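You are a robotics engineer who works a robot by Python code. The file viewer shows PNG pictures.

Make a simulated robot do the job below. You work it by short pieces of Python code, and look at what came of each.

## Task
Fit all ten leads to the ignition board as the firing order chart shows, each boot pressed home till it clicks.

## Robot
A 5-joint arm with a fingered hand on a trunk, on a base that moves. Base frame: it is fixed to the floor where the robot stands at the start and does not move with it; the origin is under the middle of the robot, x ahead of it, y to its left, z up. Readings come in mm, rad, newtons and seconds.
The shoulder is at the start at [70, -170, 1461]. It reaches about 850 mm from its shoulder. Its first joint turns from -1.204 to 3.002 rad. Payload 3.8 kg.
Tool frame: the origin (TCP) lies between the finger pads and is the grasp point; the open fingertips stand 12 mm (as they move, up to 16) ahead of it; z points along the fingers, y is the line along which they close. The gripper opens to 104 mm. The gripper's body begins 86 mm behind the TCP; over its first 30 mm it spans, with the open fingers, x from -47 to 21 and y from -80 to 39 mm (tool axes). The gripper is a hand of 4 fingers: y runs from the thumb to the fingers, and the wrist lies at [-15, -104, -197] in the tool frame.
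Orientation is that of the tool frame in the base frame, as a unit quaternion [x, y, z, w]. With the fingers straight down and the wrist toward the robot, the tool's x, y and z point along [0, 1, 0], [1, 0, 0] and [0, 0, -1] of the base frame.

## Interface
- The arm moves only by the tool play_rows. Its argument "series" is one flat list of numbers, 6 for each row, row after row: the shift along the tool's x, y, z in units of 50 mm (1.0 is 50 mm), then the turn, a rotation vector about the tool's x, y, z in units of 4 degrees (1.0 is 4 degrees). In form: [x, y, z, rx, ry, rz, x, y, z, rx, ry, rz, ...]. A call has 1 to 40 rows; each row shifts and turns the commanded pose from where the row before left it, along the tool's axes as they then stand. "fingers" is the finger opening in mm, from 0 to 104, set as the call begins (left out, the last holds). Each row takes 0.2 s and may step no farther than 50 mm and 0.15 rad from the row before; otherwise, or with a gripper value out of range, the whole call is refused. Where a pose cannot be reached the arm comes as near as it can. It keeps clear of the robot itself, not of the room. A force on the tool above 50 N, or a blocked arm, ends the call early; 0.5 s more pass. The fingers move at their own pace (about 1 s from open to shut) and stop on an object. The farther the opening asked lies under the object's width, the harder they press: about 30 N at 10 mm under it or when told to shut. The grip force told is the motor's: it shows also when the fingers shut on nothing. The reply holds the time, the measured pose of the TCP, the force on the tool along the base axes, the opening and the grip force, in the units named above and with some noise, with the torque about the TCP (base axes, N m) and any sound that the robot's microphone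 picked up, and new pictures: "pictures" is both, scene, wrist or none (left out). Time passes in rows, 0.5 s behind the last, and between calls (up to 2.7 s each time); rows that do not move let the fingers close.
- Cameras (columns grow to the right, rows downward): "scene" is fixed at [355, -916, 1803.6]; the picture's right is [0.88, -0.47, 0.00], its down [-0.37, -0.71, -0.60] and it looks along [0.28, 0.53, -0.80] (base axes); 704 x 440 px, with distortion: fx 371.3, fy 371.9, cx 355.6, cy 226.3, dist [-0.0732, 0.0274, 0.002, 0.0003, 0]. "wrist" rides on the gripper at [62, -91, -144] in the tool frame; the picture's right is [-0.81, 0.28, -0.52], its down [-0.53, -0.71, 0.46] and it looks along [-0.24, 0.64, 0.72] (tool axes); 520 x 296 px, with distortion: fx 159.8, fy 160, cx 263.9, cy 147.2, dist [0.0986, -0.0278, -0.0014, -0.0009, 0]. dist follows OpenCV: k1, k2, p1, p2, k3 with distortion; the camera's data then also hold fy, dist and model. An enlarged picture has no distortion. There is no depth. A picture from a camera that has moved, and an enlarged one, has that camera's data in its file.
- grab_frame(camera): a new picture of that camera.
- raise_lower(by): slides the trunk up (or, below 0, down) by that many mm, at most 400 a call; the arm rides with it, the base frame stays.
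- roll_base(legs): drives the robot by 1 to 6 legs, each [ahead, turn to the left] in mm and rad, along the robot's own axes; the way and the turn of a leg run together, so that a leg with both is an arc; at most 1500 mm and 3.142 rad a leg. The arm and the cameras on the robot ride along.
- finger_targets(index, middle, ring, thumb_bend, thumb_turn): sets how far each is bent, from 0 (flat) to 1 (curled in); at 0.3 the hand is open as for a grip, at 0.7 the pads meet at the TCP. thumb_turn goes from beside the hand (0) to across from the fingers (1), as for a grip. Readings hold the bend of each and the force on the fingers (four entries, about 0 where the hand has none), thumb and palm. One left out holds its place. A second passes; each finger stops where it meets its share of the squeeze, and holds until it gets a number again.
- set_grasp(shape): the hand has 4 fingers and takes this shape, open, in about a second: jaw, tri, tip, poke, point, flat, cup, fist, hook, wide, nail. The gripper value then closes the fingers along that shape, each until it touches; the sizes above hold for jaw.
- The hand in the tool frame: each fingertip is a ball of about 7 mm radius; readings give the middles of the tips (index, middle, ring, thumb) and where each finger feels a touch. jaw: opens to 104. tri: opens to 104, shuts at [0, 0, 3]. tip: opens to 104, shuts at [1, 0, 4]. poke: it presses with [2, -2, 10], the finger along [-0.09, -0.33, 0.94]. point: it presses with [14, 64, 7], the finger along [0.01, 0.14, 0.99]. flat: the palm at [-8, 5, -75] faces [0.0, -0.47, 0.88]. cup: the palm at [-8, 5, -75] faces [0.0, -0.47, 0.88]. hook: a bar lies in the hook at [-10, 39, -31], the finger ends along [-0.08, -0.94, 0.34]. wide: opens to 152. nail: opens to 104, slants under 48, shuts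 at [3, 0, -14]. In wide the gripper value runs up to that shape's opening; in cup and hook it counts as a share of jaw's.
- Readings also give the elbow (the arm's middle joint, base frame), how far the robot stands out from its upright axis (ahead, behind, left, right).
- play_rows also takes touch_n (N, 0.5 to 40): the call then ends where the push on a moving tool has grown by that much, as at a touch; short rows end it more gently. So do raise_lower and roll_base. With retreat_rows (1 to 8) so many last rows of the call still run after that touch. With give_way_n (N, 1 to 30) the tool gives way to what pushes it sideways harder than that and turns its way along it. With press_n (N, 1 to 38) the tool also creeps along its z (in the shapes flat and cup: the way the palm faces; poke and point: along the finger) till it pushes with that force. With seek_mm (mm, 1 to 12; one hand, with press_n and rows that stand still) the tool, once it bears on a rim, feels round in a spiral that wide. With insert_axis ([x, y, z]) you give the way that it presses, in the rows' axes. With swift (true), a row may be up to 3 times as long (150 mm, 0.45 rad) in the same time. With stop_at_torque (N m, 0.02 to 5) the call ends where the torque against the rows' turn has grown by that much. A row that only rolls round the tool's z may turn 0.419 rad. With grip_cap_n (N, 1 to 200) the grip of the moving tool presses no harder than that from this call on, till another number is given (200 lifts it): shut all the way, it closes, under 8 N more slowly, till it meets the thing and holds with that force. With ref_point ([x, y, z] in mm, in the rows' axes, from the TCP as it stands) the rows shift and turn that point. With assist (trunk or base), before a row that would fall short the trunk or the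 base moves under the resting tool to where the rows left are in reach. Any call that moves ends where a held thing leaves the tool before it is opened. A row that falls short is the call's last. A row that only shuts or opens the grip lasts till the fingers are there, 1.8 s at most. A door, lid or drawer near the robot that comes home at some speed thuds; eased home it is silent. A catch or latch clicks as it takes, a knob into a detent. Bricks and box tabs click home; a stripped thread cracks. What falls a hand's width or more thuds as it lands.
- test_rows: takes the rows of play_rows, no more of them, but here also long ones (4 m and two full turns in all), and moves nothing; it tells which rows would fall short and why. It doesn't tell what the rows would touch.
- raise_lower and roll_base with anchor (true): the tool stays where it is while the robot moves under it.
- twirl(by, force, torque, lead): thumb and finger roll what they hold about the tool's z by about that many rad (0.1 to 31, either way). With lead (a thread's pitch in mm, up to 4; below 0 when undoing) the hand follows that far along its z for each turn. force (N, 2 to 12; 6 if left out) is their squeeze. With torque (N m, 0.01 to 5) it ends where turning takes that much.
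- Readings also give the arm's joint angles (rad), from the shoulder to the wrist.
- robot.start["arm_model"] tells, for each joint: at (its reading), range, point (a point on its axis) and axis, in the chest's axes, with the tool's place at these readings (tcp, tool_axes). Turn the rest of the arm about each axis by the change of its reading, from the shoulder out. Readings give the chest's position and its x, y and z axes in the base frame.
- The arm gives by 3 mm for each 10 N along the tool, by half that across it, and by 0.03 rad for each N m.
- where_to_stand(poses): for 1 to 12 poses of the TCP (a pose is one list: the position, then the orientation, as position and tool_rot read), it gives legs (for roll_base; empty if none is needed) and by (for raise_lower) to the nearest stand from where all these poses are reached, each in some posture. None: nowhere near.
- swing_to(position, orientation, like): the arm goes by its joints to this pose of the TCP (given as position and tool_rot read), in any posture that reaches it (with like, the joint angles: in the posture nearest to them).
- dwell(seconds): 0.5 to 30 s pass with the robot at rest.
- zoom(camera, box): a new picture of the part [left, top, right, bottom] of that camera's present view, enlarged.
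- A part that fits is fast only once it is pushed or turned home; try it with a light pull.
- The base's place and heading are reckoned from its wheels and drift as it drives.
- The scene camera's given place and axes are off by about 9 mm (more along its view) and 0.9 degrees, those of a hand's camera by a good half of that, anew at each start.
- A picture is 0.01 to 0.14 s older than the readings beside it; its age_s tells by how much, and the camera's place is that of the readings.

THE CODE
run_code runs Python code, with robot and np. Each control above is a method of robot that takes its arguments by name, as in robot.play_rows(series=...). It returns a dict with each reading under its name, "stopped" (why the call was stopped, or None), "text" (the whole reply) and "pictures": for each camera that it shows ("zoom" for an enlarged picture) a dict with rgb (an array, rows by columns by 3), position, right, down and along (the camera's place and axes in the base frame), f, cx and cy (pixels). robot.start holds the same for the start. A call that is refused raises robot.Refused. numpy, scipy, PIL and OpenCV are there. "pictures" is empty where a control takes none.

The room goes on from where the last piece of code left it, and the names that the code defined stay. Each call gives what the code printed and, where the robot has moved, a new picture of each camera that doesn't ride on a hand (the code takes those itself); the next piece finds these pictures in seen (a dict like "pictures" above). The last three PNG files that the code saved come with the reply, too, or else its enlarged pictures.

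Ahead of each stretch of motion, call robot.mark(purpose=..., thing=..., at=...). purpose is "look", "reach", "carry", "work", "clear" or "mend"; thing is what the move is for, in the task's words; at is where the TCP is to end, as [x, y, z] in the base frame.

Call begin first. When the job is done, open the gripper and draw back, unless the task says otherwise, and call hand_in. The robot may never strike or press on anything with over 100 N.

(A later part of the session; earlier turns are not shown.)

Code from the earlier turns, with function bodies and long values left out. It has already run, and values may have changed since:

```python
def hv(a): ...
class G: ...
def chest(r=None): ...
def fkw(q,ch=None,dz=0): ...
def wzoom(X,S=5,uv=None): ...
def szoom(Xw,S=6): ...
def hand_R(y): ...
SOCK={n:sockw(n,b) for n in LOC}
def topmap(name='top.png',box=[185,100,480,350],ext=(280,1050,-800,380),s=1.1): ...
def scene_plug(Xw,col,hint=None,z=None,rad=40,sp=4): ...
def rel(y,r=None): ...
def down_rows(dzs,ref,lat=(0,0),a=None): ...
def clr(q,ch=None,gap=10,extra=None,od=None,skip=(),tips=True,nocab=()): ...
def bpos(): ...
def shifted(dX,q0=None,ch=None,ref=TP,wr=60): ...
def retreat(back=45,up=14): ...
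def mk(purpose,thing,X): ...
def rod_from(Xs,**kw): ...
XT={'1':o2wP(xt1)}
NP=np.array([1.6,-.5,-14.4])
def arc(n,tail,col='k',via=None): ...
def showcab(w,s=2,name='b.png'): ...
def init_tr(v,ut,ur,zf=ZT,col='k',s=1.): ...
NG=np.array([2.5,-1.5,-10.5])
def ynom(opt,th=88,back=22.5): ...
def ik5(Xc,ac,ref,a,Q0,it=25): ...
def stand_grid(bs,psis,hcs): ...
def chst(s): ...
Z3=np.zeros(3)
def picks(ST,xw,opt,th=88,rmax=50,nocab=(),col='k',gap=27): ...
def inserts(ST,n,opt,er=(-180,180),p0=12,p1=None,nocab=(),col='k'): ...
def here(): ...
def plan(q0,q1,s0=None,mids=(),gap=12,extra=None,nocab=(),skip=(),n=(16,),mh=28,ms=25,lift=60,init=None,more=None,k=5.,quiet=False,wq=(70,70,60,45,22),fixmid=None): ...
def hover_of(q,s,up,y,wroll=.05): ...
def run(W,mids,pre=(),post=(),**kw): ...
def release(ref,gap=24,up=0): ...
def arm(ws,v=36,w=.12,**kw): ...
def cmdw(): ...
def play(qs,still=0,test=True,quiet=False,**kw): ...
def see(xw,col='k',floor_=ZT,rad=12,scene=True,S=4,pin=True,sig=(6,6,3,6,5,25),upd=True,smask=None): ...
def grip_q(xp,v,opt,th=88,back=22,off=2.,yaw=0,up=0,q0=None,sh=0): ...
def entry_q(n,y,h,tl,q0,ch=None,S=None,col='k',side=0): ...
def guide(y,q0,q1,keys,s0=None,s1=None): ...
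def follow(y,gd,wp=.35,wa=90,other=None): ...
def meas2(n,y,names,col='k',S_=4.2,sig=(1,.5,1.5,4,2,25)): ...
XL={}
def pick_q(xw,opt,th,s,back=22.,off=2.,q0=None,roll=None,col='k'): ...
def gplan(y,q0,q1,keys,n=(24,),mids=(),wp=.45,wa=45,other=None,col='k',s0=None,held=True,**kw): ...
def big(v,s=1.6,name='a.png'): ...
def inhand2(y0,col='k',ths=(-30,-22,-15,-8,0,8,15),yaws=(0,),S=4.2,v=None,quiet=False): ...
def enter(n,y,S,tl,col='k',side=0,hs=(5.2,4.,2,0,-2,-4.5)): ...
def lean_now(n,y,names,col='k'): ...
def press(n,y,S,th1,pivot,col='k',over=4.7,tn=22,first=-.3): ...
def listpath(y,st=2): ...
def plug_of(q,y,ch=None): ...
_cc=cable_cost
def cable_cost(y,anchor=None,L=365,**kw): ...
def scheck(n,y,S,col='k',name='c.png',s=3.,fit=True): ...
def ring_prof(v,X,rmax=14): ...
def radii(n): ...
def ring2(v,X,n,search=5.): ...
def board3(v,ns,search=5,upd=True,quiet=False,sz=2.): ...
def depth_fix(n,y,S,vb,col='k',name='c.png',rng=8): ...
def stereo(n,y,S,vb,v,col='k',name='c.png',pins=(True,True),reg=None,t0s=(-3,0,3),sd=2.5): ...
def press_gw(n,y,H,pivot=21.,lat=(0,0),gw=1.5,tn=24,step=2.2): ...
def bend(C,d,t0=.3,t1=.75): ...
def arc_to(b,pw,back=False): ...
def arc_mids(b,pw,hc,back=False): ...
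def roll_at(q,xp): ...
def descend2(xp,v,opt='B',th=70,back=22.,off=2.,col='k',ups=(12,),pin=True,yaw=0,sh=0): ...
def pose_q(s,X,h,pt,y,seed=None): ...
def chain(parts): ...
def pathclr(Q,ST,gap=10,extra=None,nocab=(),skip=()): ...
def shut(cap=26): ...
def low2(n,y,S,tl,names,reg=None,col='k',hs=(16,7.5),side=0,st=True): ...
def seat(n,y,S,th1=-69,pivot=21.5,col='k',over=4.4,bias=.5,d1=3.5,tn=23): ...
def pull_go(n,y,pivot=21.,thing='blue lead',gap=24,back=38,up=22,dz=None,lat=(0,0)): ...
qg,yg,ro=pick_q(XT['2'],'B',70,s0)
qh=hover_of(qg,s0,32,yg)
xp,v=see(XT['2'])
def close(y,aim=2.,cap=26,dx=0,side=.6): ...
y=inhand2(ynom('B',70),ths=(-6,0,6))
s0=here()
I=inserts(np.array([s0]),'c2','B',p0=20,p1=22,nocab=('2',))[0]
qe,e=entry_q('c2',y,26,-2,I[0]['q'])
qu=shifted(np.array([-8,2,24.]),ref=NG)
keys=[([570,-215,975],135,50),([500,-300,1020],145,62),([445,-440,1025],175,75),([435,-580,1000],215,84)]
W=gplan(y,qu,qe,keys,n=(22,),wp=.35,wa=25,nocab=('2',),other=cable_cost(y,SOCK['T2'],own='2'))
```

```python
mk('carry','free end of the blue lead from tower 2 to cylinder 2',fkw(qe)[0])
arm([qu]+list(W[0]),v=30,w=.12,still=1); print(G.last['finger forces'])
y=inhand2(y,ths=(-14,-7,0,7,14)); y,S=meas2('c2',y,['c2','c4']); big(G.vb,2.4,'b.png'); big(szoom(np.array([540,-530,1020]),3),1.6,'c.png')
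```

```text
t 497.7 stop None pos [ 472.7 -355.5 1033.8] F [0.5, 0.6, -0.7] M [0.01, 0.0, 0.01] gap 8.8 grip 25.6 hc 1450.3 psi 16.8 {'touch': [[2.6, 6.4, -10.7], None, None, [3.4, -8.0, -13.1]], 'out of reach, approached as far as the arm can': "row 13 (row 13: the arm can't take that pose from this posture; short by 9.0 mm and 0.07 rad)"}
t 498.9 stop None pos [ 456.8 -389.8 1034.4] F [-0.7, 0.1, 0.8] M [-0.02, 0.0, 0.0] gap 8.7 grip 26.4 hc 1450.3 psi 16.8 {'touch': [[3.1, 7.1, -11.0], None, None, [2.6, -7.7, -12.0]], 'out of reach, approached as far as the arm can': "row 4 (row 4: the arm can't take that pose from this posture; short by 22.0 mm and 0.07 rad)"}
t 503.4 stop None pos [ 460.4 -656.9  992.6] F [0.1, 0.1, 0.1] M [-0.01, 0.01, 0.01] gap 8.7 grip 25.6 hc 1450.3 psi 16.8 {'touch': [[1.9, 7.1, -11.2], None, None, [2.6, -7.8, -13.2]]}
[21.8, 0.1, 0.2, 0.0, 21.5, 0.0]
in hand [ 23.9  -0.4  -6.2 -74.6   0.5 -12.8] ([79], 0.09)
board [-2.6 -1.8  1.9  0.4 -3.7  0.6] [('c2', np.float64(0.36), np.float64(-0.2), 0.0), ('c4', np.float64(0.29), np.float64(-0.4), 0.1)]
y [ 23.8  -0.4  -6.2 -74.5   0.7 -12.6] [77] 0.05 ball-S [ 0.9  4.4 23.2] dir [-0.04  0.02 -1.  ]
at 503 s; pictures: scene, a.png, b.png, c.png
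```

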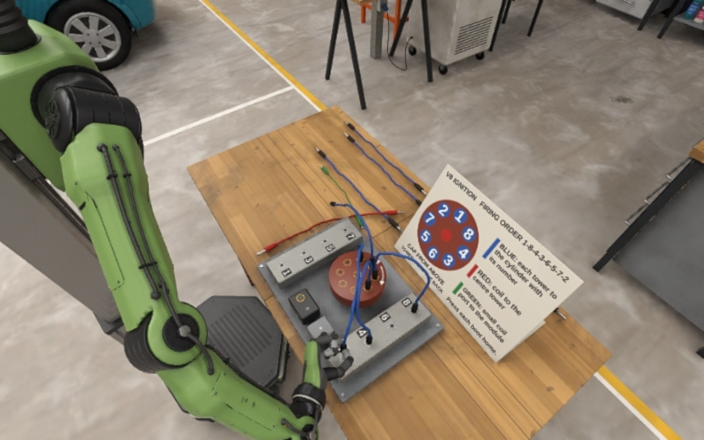

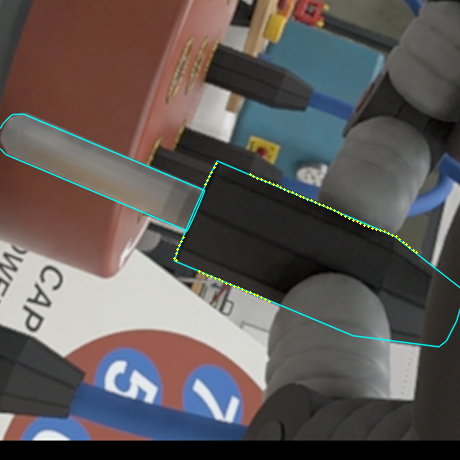

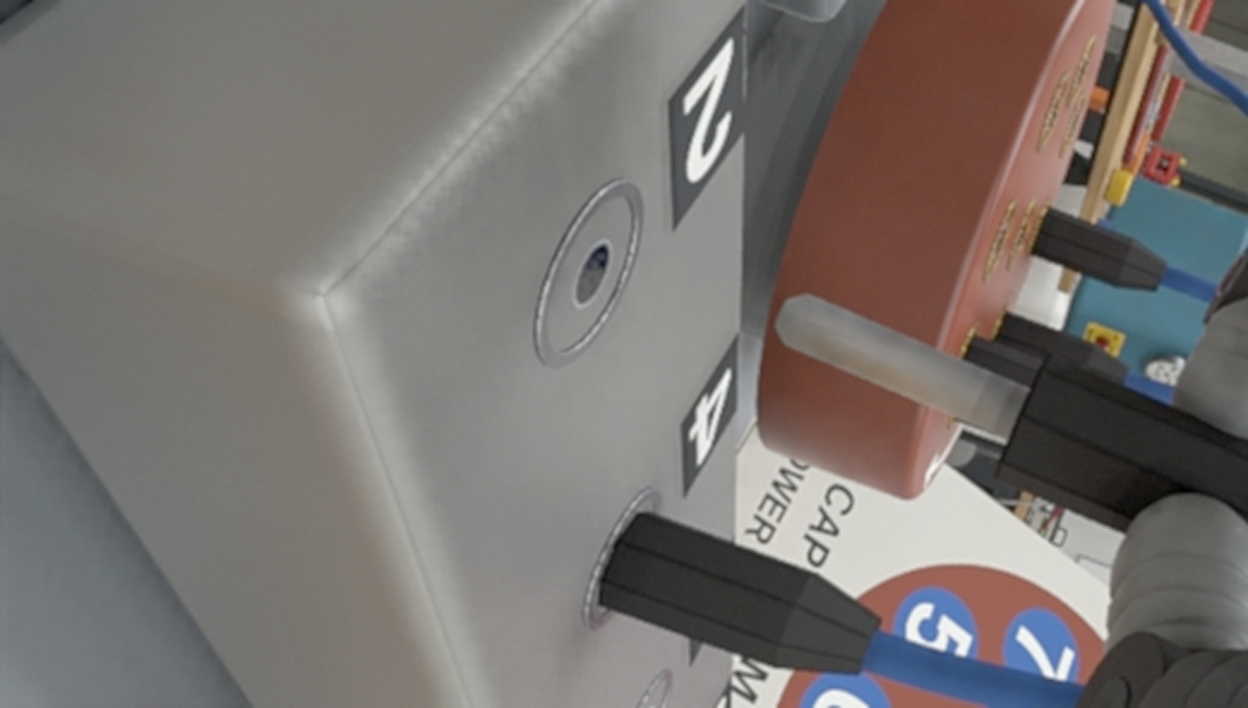

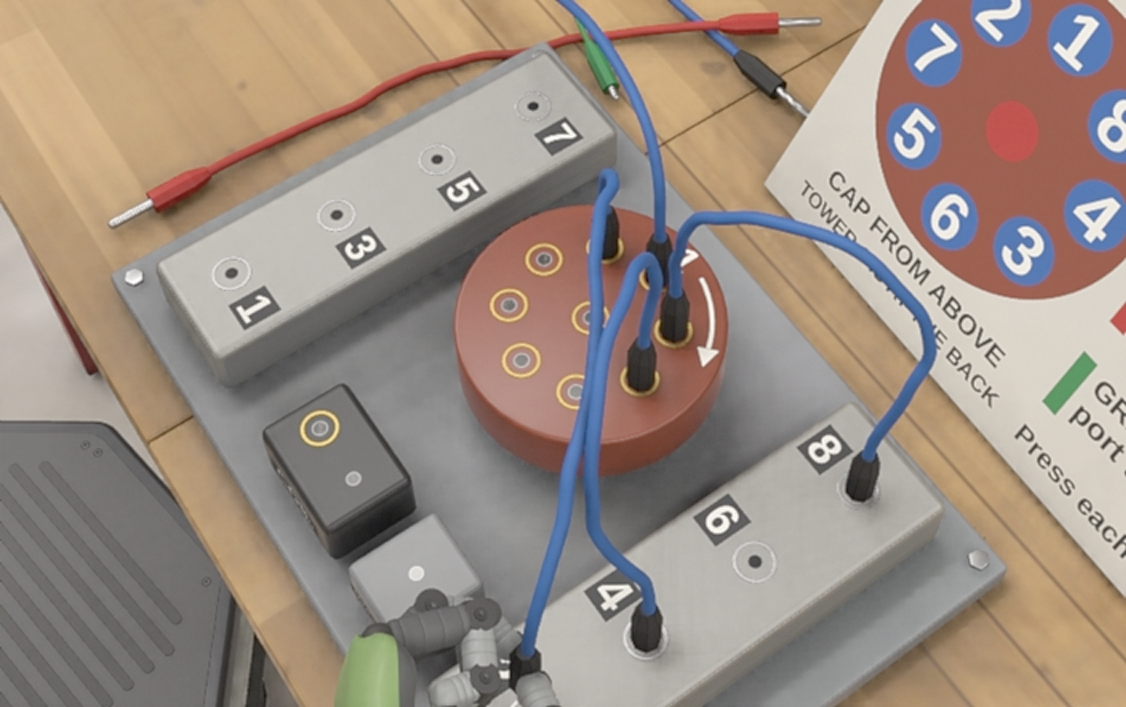

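```python
TL=-4; y,S=low2('c2',y,S,TL,['c2','c4'],reg=['c2','c6'])
```

```text
e 4 ((50.3, 'idx2', 'bankR'), (47.2, 'idx0', '4'))
t 504.4 stop None pos [ 461.7 -659.4  976.7] F [0.2, 0.4, -0.4] M [-0.02, 0.02, 0.01] gap 8.7 grip 25.5 hc 1450.4 psi 16.8 {'touch': [[2.5, 7.1, -10.7], None, None, [3.7, -7.9, -12.8]]}
board [-0.9 -0.6  2.6  0.3 -2.3  0.1] [('c2', np.float64(0.32), np.float64(-2.1), 0.0), ('c4', np.float64(0.29), np.float64(-1.2), 0.0)]
y [ 23.7  -0.4  -6.2 -74.6   0.6 -11.8] [90] 0.08 ball-S [1.4 0.8 8. ] dir [-0.07 -0.01 -1.  ]
stereo y [ 23.6  -0.2  -6.  -73.8   1.2 -10.5] t 4.4 [ 0.1 -0.  -0. ] [131, 76] 157 ball-S [-1.3 -1.3  9.4] dir [-0.06  0.01 -1.  ]
at 504 s; pictures: scene, a.png, b.png, c.png
```

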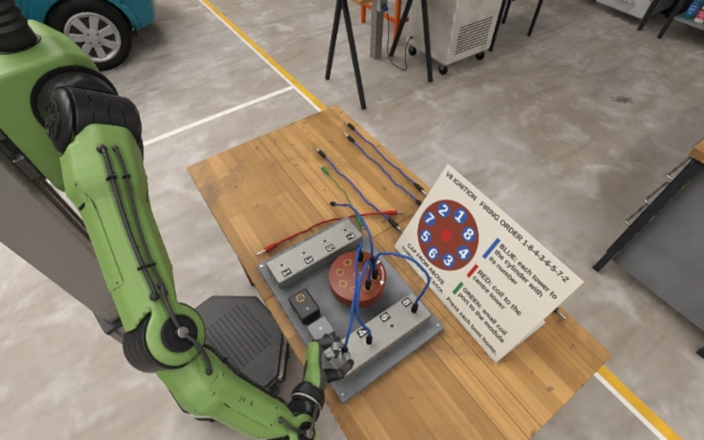

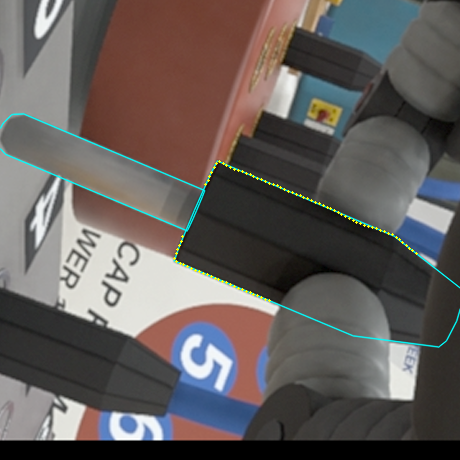

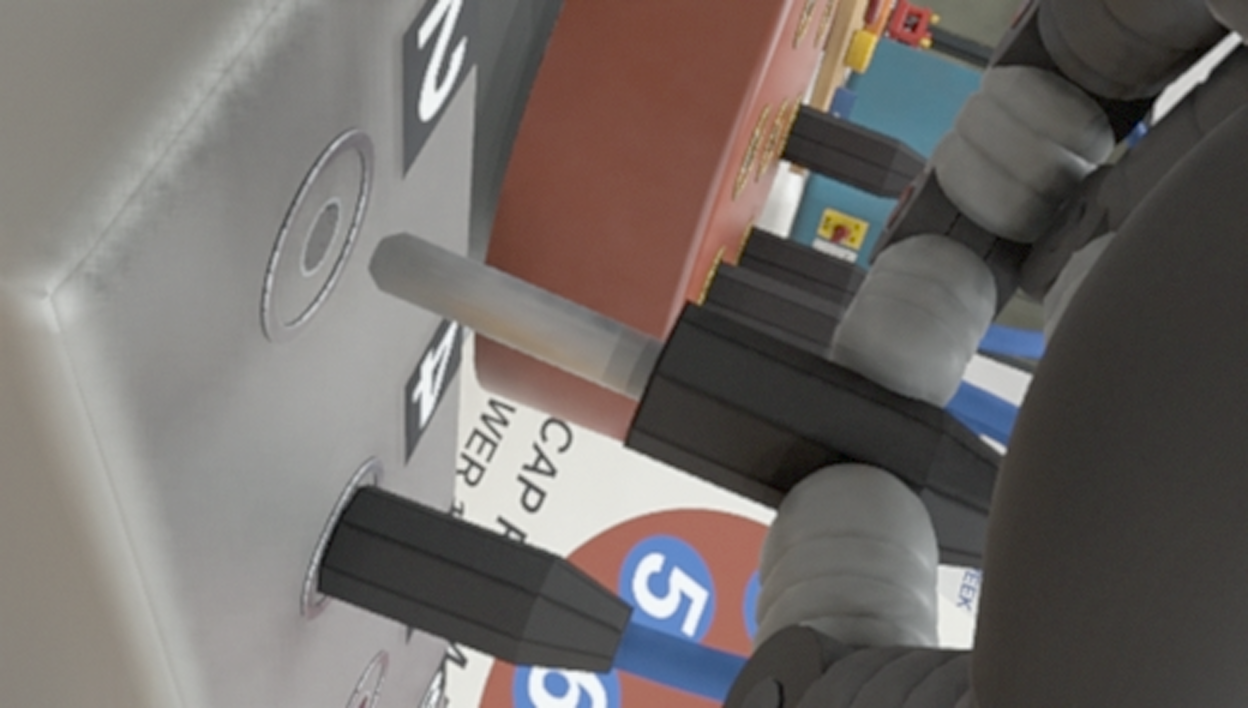

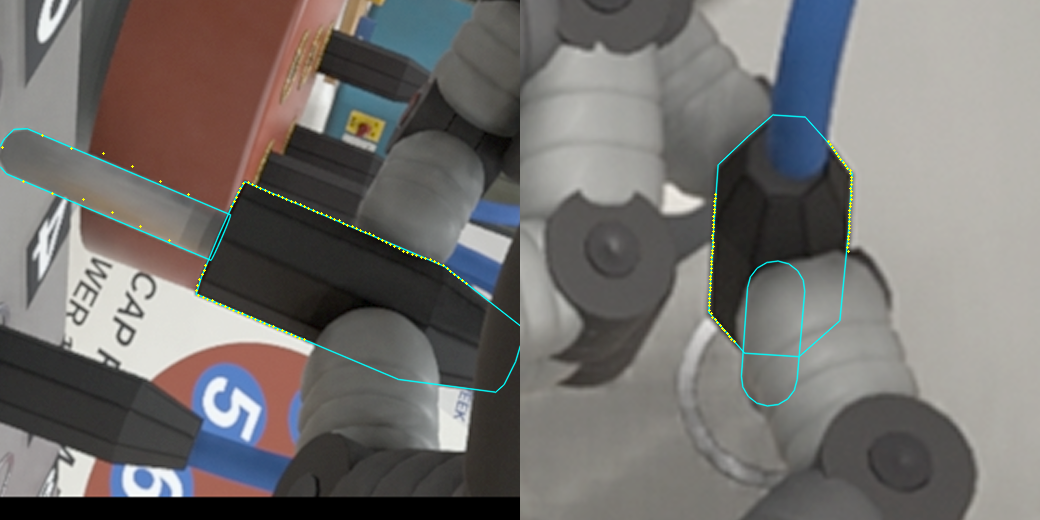

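```python
S=S+[.4,0,0]; mk('work','press the blue lead boot home in cylinder 2',fkw(G.q)[0]-[0,0,37])
r=enter('c2',y,S,TL,hs=(6.5,4.2,2,0,-2,-3.5))
```

```text
t 505.9 stop None pos [ 464.4 -659.2  964.5] F [0.0, 1.0, 0.1] M [0.06, 0.01, 0.03] gap 8.7 grip 26.1 hc 1450.4 psi 16.8 {'touch': [[3.5, 6.7, -11.2], None, None, [2.8, -8.0, -12.8]]}
ball-S [ 0.  -0.  -3.5]
at 506 s; pictures: scene, b.png
```

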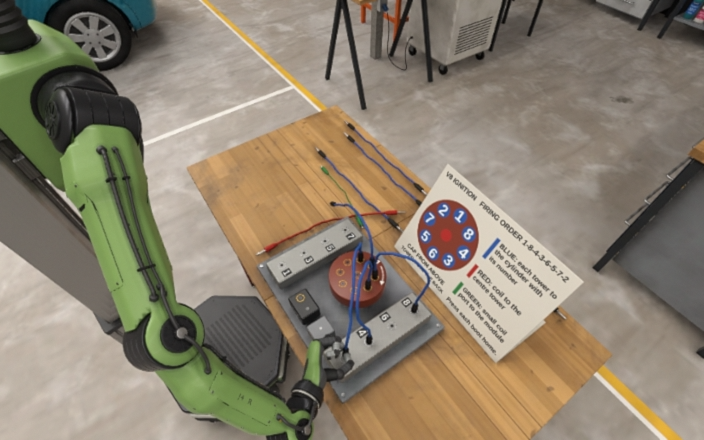

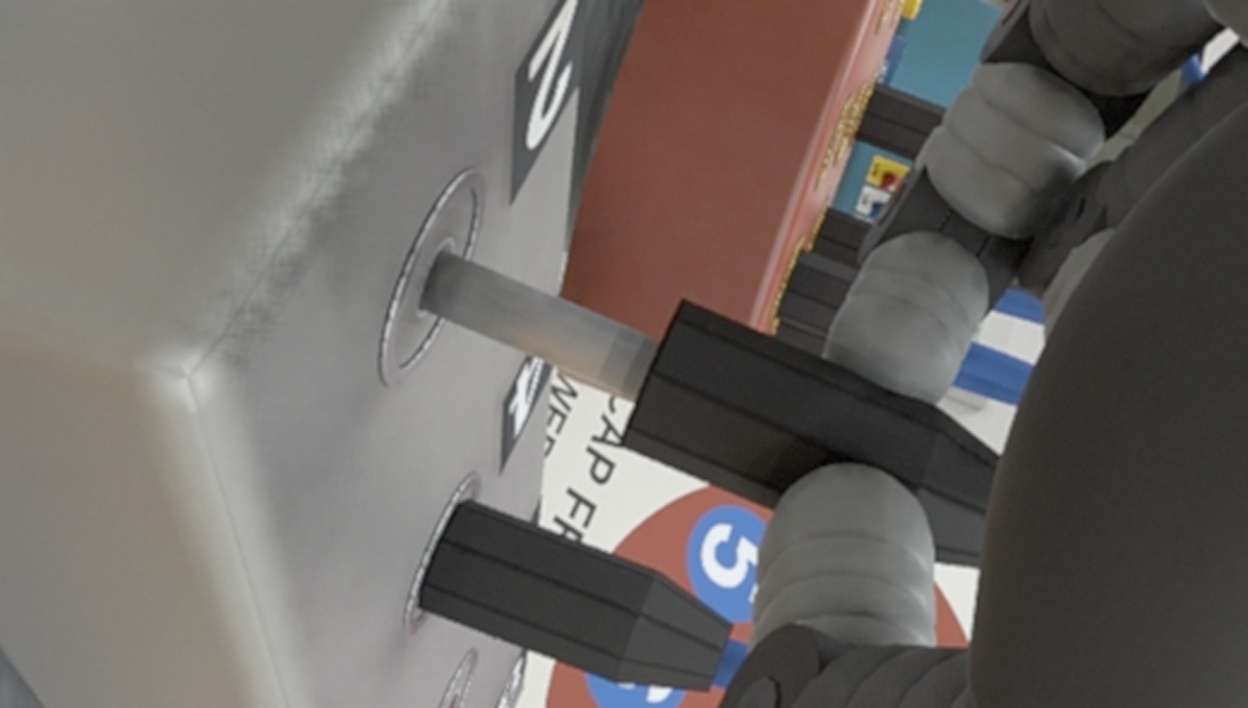

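```python
y,r=seat('c2',y,S,th1=-70,pivot=22.5)
if r.get('heard')=='snap' and not r['stopped']: pull_go('c2',y,22.)
G.cab['2']=arc('T2','c2'); showcab(szoom(np.array([540,-530,1020]),3),1.6,'a.png')
```

```text
t 507.5 stop None pos [ 462.3 -657.   960.2] F [1.8, 2.2, 5.8] M [0.05, 0.0, 0.0] gap 8.6 grip 26.0 hc 1452.3 psi 16.8 {'mean force': [1.7, 2.06, 4.6], 'touch': [[3.1, 7.2, -10.2], None, None, [3.0, -8.2, -14.3]]}
t 509.3 stop None pos [ 461.5 -660.3  947.1] F [1.3, 1.4, 10.3] M [0.07, 0.08, 0.01] gap 8.8 grip 26.6 hc 1449.6 psi 16.8 {'mean force': [-0.26, 1.53, 10.9], 'touch': [[3.8, 7.1, -12.1], None, None, [2.6, -8.1, -14.1]]}
t 510.6 stop None pos [ 460.8 -660.7  940.6] F [-0.3, 1.1, 13.0] M [0.06, 0.14, 0.03] gap 8.8 grip 25.9 hc 1451.5 psi 16.8 {'mean force': [-0.88, -0.39, 13.17], 'touch': [[3.4, 6.3, -12.0], None, None, [2.9, -7.9, -13.8]], 'heard': 'snap'}
front-S [-0.1  2.  -3.6] lat [0.7 1.5]
t 511.7 stop None pos [ 461.9 -659.9  941.5] F [-1.2, 2.9, -6.2] M [-0.03, -0.13, 0.02] gap 8.6 grip 26.3 hc 1451.5 psi 16.8 {'mean force': [-0.74, 2.51, -4.6], 'touch': [[5.2, 6.7, -11.6], None, None, [4.2, -9.3, -14.0]]}
((7.7, 'th0', 'boot c2', 0), (68.8, 'ring2', '4', 0))
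t 514.6 stop None pos [ 422.8 -659.3  971.9] F [0.2, 0.4, -0.1] M [-0.04, -0.01, -0.03] gap 23.8 grip 0.1 hc 1451.6 psi 16.8
at 515 s; pictures: scene, b.png, a.png
```

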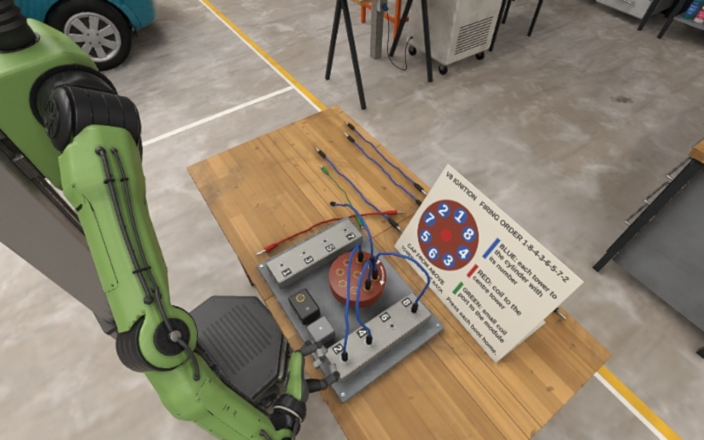

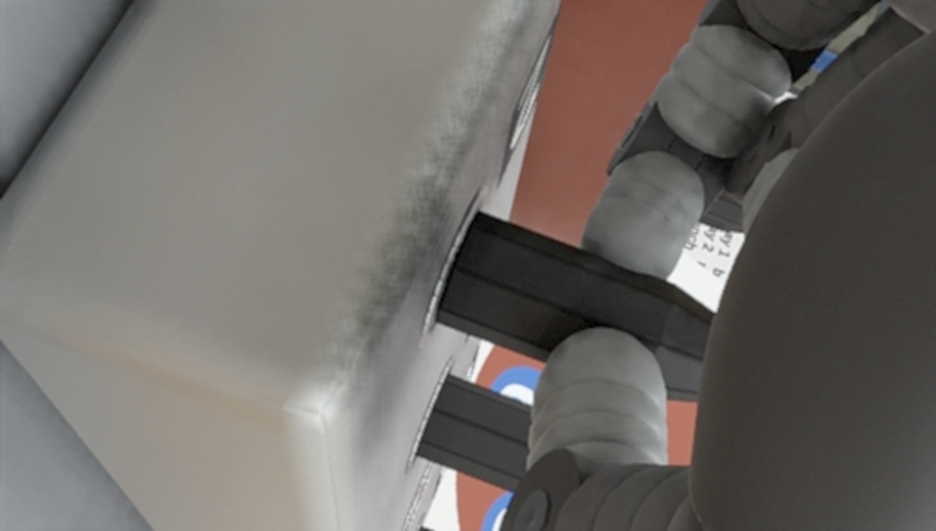

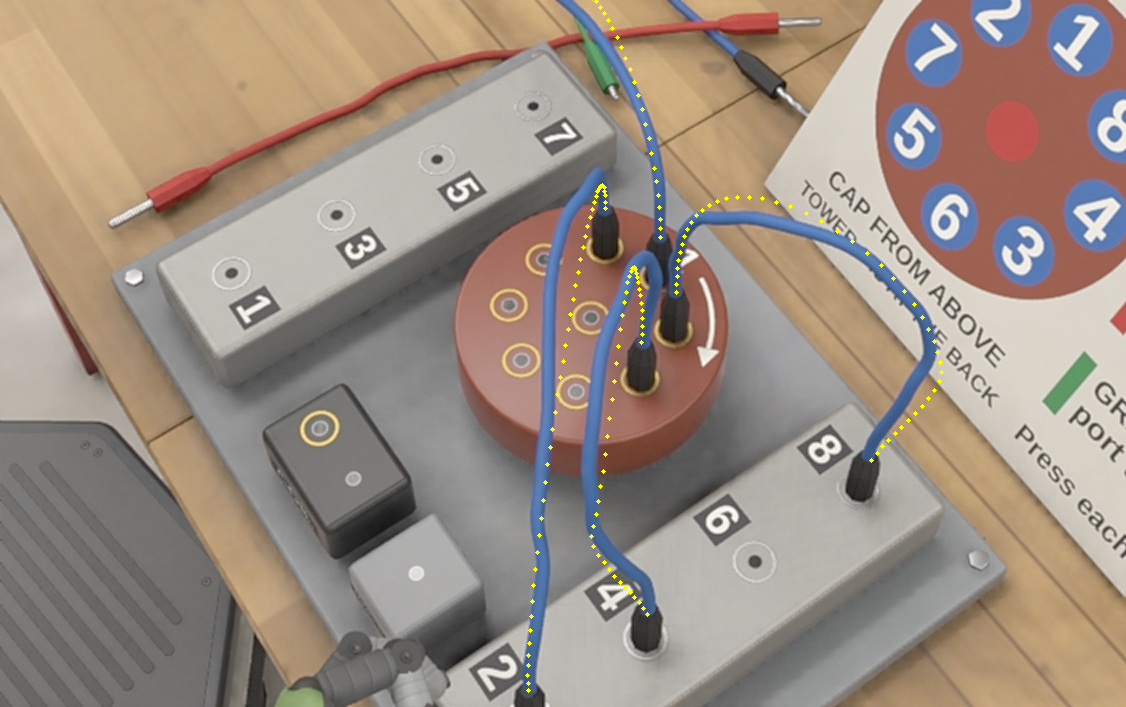

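```python
C2=arc('T2','c2'); t=np.linspace(0,1,len(C2)); G.cab['2']=C2+np.interp(t,[0,.1,.35,.6,.85,1],[0,3,13,6,-4,0])[:,None]*hv(144)
XL['Rn']=scene_plug((415,-236),'r',hint=186); x=XL['Rn'].copy(); x[2]+=3; b0=bpos()
for b in [b0+np.array(d) for d in ((0,0),(-60,-18),(-120,-36),(-180,-55),(-60,60),(-120,60),(0,100))]:
    ST=stand_grid([b],np.arange(-35,36,5.),[1480,1450,1380,1300]); out=[]
    for th in (62,72,85):
        for s,L_ in zip(ST,picks(ST,x,'B',th,40,nocab=('1','2','4','8'),gap=22)):
            for a in L_: out.append((abs(a['roll']-2),th,s[2:].round().tolist(),a['q'].round(2).tolist(),a['roll'],a['hard']))
    out.sort(key=lambda o:o[0]); print(b.round()); [print('    ',o[1:]) for o in out[:3]]
```

```text
scene plug [ 394.81 -239.7   867.28  186.43    1.13   -1.27] 1.35 (128, 0.18)
[  95. -179.]
     (62, [-10.0, 1480.0], [0.26, -0.29, 0.95, -1.66, -1.48], -19, (-6.2, 'idx1', 'table'))
     (85, [-5.0, 1450.0], [-0.06, -0.3, 1.57, -1.63, -1.73], -19, (-6.0, 'idx1', 'table'))
     (72, [-5.0, 1450.0], [0.08, -0.28, 1.38, -1.75, -1.56], -20, (-6.5, 'idx1', 'table'))
[  35. -197.]
     (85, [-5.0, 1480.0], [0.16, -0.29, 1.2, -1.46, -1.67], -20, (-6.5, 'idx1', 'table'))
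     (85, [0.0, 1380.0], [0.1, -0.29, 1.65, -1.83, -1.6], -20, (-6.7, 'idx1', 'table'))
     (72, [-5.0, 1450.0], [0.28, -0.29, 1.09, -1.66, -1.5], -21, (-7.0, 'idx1', 'table'))
[ -25. -215.]
     (85, [-5.0, 1480.0], [0.4, -0.3, 0.84, -1.33, -1.6], -21, (-7.2, 'idx1', 'table'))
     (85, [0.0, 1380.0], [0.29, -0.29, 1.39, -1.75, -1.55], -21, (-7.2, 'idx1', 'table'))
     (85, [0.0, 1450.0], [0.32, -0.26, 1.11, -1.49, -1.55], -23, (-8.2, 'idx1', 'table'))
[ -85. -234.]
     (85, [0.0, 1380.0], [0.51, -0.29, 1.03, -1.61, -1.49], -23, (-8.1, 'idx1', 'table'))
     (85, [0.0, 1450.0], [0.61, -0.26, 0.62, -1.29, -1.48], -25, (-9.3, 'idx1', 'table'))
     (85, [5.0, 1380.0], [0.48, -0.23, 1.13, -1.65, -1.44], -26, (-9.8, 'idx1', 'table'))
[  35. -119.]
     (72, [-15.0, 1450.0], [0.36, -0.28, 0.98, -1.67, -1.66], -19, (-6.2, 'idx1', 'table'))
     (85, [-15.0, 1450.0], [0.2, -0.29, 1.25, -1.61, -1.83], -19, (-6.0, 'idx1', 'table'))
     (72, [-15.0, 1480.0], [0.41, -0.26, 0.8, -1.52, -1.65], -20, (-6.8, 'idx1', 'table'))
[ -25. -119.]
     (85, [-15.0, 1450.0], [0.42, -0.29, 0.92, -1.48, -1.77], -21, (-7.1, 'idx1', 'table'))
     (85, [-15.0, 1480.0], [0.47, -0.28, 0.73, -1.33, -1.76], -22, (-7.7, 'idx1', 'table'))
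     (85, [-10.0, 1380.0], [0.34, -0.26, 1.32, -1.77, -1.71], -22, (-7.8, 'idx1', 'table'))
[ 95. -79.]
     (62, [-25.0, 1450.0], [0.4, -0.3, 0.84, -1.78, -1.72], -14, (-2.8, 'idx1', 'table'))
     (72, [-25.0, 1480.0], [0.29, -0.29, 0.94, -1.64, -1.84], -14, (-3.2, 'idx1', 'table'))
     (62, [-25.0, 1480.0], [0.47, -0.28, 0.61, -1.6, -1.7], -15, (-3.8, 'idx1', 'table'))
at 515 s; pictures: 1210_zoom.png
```

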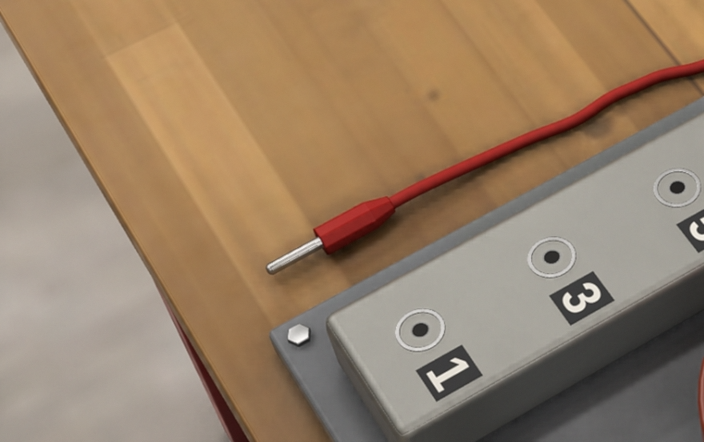

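```python
import inspect,time
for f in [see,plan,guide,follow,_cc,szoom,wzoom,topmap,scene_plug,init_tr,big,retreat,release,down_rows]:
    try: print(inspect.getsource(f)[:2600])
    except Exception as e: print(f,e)
print({k_:np.round(v_) for k_,v_ in XL.items()}); print(XT); print(G.q,here(),G.od)
sv=robot.grab_frame(camera='scene')['pictures']['scene']; big(sv,2,'a.png')
```

```text
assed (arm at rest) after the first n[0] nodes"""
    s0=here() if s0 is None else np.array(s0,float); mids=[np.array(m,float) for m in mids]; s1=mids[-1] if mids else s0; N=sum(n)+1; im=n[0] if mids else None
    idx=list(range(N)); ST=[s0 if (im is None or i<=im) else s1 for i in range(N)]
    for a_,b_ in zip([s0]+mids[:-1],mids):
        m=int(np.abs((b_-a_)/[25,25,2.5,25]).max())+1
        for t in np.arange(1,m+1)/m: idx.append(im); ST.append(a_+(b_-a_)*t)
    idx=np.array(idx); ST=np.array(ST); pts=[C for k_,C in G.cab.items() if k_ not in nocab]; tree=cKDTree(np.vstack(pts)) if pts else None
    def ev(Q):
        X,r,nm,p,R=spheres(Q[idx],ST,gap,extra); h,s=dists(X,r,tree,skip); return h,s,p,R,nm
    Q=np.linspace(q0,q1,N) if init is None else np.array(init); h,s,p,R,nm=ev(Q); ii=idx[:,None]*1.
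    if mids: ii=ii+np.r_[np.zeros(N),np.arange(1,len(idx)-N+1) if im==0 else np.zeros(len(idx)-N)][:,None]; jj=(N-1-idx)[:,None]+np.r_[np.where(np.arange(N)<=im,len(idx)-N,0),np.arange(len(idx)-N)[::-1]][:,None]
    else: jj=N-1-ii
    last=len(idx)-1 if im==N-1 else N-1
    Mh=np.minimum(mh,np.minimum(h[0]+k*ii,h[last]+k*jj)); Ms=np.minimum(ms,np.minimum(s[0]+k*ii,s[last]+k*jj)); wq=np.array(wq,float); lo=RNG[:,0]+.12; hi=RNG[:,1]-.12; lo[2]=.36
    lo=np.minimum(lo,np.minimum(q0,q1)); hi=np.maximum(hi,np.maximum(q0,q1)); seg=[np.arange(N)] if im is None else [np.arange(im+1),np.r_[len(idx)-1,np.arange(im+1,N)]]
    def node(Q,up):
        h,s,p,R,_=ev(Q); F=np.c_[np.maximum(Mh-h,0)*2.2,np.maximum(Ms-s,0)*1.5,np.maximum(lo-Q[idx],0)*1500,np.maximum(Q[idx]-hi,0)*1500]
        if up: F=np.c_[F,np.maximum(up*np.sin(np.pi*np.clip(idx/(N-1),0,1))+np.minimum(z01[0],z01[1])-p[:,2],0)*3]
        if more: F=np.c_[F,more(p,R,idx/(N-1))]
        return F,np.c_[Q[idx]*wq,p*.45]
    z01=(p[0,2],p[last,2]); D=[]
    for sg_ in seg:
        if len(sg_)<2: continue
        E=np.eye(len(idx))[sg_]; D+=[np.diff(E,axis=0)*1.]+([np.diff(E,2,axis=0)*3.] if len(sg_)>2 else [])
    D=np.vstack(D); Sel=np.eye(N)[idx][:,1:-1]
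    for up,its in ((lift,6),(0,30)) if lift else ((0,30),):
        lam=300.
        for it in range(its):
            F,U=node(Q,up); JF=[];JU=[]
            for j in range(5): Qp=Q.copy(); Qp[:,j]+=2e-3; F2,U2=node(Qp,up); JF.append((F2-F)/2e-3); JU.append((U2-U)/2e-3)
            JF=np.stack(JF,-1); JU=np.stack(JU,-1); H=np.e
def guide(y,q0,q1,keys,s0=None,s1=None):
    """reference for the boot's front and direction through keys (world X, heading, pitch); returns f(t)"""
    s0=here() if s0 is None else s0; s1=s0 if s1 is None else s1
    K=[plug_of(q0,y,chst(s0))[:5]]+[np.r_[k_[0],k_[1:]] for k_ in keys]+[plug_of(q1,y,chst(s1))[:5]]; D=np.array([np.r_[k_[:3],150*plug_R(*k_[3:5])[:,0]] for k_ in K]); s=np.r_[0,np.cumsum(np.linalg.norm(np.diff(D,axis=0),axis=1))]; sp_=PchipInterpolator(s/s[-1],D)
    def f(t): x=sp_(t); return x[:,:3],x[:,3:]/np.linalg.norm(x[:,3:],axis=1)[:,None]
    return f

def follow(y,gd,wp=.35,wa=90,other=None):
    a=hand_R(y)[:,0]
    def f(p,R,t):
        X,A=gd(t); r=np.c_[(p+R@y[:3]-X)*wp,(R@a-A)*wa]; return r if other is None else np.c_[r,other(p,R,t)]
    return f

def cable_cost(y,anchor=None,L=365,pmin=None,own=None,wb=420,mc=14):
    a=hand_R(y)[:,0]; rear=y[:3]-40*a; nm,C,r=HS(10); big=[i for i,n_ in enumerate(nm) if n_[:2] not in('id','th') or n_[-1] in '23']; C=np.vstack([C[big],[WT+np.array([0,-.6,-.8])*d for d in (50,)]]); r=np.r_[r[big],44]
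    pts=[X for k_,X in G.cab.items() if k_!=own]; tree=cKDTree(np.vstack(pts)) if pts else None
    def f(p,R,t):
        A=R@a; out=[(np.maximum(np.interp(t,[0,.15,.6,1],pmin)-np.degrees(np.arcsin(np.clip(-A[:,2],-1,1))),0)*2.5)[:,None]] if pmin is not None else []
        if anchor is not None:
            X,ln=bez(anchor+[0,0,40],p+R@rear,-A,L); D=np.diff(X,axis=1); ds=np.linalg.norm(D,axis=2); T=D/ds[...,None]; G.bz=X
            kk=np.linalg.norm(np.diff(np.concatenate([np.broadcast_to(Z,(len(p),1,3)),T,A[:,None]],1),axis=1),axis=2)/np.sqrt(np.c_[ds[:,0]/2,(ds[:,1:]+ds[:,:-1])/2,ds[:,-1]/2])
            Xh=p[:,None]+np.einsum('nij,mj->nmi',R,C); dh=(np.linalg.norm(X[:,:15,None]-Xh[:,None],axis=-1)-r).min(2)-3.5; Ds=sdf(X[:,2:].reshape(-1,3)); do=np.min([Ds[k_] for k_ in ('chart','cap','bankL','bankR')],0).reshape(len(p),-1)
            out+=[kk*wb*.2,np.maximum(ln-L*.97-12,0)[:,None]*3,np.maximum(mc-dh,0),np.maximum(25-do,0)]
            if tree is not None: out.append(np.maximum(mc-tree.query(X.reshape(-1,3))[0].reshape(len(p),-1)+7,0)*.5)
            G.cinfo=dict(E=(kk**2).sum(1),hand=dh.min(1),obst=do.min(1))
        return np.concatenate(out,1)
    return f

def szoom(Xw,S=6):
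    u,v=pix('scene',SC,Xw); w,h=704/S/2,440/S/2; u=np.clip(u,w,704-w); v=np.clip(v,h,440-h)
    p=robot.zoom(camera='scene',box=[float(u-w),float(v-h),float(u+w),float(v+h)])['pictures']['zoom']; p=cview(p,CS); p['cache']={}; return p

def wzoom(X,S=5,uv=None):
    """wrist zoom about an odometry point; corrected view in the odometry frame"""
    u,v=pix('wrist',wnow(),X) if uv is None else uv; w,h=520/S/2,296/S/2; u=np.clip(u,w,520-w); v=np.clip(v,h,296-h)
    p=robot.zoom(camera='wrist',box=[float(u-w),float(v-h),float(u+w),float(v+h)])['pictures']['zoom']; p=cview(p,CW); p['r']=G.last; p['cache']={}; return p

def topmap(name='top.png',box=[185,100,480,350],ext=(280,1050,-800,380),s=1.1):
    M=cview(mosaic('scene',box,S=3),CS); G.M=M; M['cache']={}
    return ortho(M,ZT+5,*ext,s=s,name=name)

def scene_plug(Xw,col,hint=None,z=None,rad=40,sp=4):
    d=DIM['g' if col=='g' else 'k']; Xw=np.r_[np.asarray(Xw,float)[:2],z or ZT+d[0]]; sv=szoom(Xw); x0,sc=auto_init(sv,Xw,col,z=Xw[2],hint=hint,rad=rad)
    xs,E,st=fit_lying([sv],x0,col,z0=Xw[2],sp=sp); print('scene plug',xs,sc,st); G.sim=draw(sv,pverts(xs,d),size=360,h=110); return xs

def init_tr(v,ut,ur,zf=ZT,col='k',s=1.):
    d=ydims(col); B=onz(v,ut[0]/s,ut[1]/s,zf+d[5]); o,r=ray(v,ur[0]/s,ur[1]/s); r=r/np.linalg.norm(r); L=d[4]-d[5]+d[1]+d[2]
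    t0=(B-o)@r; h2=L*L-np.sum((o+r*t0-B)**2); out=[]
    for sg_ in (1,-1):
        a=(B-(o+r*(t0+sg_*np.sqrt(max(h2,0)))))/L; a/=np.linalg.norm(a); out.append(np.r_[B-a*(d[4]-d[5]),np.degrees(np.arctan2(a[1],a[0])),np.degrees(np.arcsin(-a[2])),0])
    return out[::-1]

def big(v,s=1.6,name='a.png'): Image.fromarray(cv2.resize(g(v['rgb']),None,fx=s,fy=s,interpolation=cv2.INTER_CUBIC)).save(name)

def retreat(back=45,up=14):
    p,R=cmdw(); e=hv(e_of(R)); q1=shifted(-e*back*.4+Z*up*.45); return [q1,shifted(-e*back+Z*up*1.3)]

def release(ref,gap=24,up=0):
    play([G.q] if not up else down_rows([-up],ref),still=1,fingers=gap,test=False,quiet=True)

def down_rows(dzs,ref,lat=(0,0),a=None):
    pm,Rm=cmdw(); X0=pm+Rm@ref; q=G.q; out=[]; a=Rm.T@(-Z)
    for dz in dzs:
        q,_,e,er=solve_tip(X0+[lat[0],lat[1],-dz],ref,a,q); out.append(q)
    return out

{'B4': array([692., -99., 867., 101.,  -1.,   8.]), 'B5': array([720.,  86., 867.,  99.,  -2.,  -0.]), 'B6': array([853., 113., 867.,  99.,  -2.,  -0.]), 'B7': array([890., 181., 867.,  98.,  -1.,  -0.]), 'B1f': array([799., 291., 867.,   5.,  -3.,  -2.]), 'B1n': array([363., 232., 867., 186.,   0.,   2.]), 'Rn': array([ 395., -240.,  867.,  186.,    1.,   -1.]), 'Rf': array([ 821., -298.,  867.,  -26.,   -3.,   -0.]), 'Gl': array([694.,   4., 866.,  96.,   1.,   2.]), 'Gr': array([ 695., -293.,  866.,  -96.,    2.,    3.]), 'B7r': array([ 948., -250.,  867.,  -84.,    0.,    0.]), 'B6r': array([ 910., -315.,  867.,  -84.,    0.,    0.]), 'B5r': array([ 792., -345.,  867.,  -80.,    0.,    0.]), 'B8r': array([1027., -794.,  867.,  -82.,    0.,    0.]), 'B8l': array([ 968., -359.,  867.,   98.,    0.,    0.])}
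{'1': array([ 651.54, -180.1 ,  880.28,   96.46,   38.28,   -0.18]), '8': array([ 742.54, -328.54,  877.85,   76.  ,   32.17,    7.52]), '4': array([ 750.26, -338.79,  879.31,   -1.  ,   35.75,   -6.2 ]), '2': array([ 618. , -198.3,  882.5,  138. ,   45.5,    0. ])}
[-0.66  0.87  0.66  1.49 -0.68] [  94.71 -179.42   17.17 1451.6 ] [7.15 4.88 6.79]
at 515 s; pictures: a.png
```

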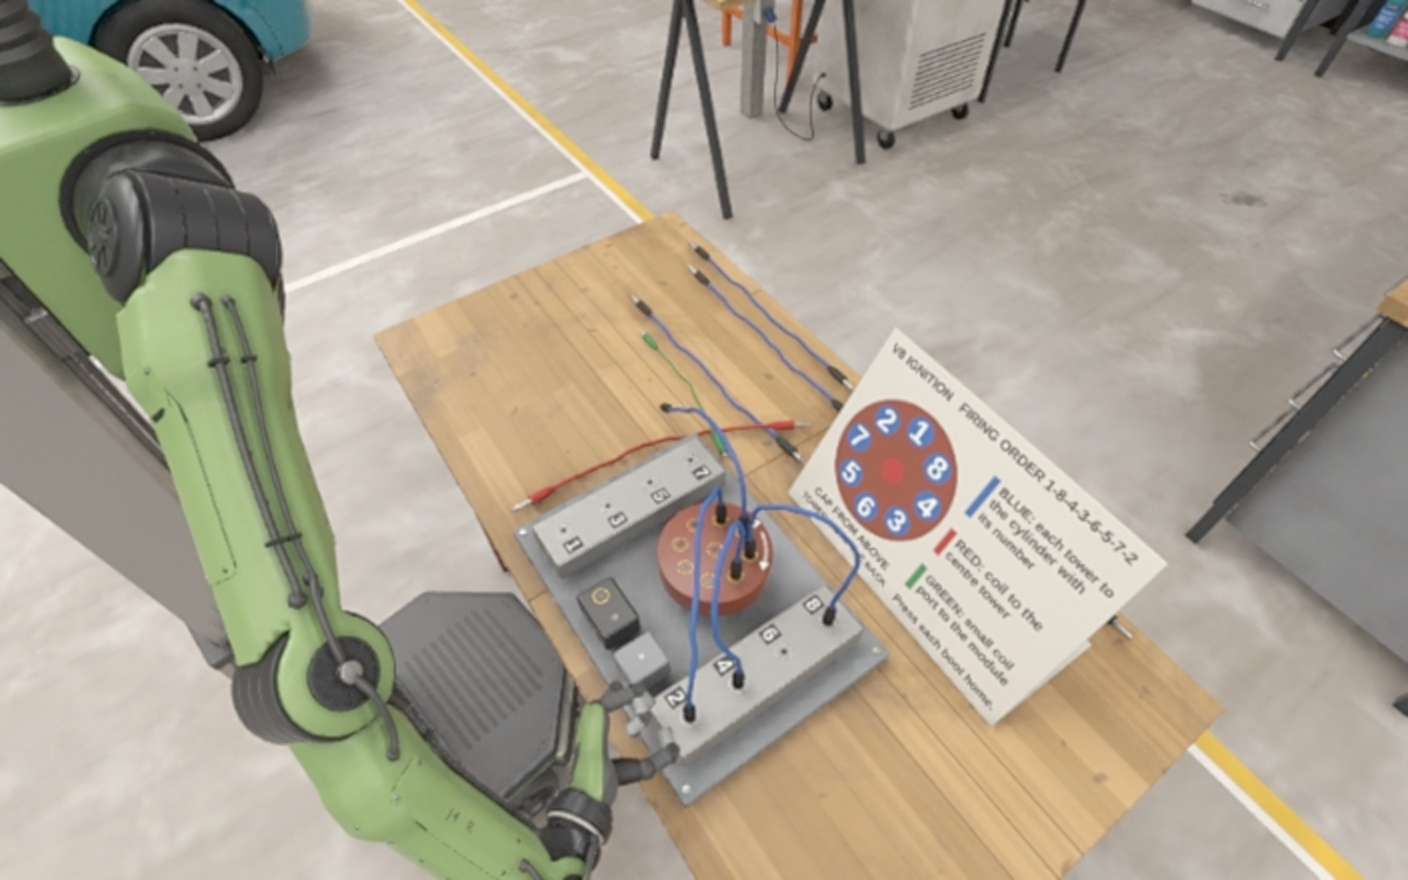

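```python
sv=szoom(np.array([690,-270,880.]),5); big(sv,1.8,'a.png')
sv2=szoom(np.array([520,-440,950.]),3.2); showcab(sv2,1.8,'b.png')
print(sv['rgb'].shape)
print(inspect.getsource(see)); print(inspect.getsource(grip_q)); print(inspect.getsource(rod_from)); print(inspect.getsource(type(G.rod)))
```

```text
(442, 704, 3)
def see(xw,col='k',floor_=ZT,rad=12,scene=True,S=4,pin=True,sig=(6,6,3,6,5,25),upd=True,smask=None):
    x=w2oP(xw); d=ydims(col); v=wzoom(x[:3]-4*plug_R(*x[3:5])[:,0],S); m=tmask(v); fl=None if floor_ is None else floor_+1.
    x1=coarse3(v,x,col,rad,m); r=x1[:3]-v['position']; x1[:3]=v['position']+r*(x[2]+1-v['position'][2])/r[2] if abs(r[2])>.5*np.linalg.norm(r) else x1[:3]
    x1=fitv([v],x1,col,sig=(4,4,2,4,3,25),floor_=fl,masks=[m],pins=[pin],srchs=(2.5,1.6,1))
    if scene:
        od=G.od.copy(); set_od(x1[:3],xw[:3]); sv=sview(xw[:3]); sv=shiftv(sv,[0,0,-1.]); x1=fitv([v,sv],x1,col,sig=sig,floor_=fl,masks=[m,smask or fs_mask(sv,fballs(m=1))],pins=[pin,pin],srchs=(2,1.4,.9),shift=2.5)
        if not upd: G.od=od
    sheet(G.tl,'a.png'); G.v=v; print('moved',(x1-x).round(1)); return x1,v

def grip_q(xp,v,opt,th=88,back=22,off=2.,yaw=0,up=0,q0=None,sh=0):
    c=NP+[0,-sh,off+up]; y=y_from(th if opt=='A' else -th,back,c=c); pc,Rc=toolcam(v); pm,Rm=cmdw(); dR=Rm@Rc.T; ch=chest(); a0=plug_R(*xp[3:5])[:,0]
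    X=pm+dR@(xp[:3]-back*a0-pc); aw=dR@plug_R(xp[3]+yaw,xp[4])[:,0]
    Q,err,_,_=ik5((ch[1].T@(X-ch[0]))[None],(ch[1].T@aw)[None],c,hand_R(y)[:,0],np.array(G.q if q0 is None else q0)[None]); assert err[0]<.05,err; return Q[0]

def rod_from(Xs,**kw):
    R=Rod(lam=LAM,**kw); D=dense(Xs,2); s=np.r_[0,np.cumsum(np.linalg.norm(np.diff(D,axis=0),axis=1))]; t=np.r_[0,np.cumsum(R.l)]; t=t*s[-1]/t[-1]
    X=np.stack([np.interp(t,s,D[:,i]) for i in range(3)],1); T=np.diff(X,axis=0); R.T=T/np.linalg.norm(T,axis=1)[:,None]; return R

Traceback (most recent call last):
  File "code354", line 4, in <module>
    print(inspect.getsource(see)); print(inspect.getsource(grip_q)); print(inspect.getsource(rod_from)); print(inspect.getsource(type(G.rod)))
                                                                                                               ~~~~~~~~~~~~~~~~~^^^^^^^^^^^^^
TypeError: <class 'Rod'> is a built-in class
at 515 s; pictures: a.png, b.png
```

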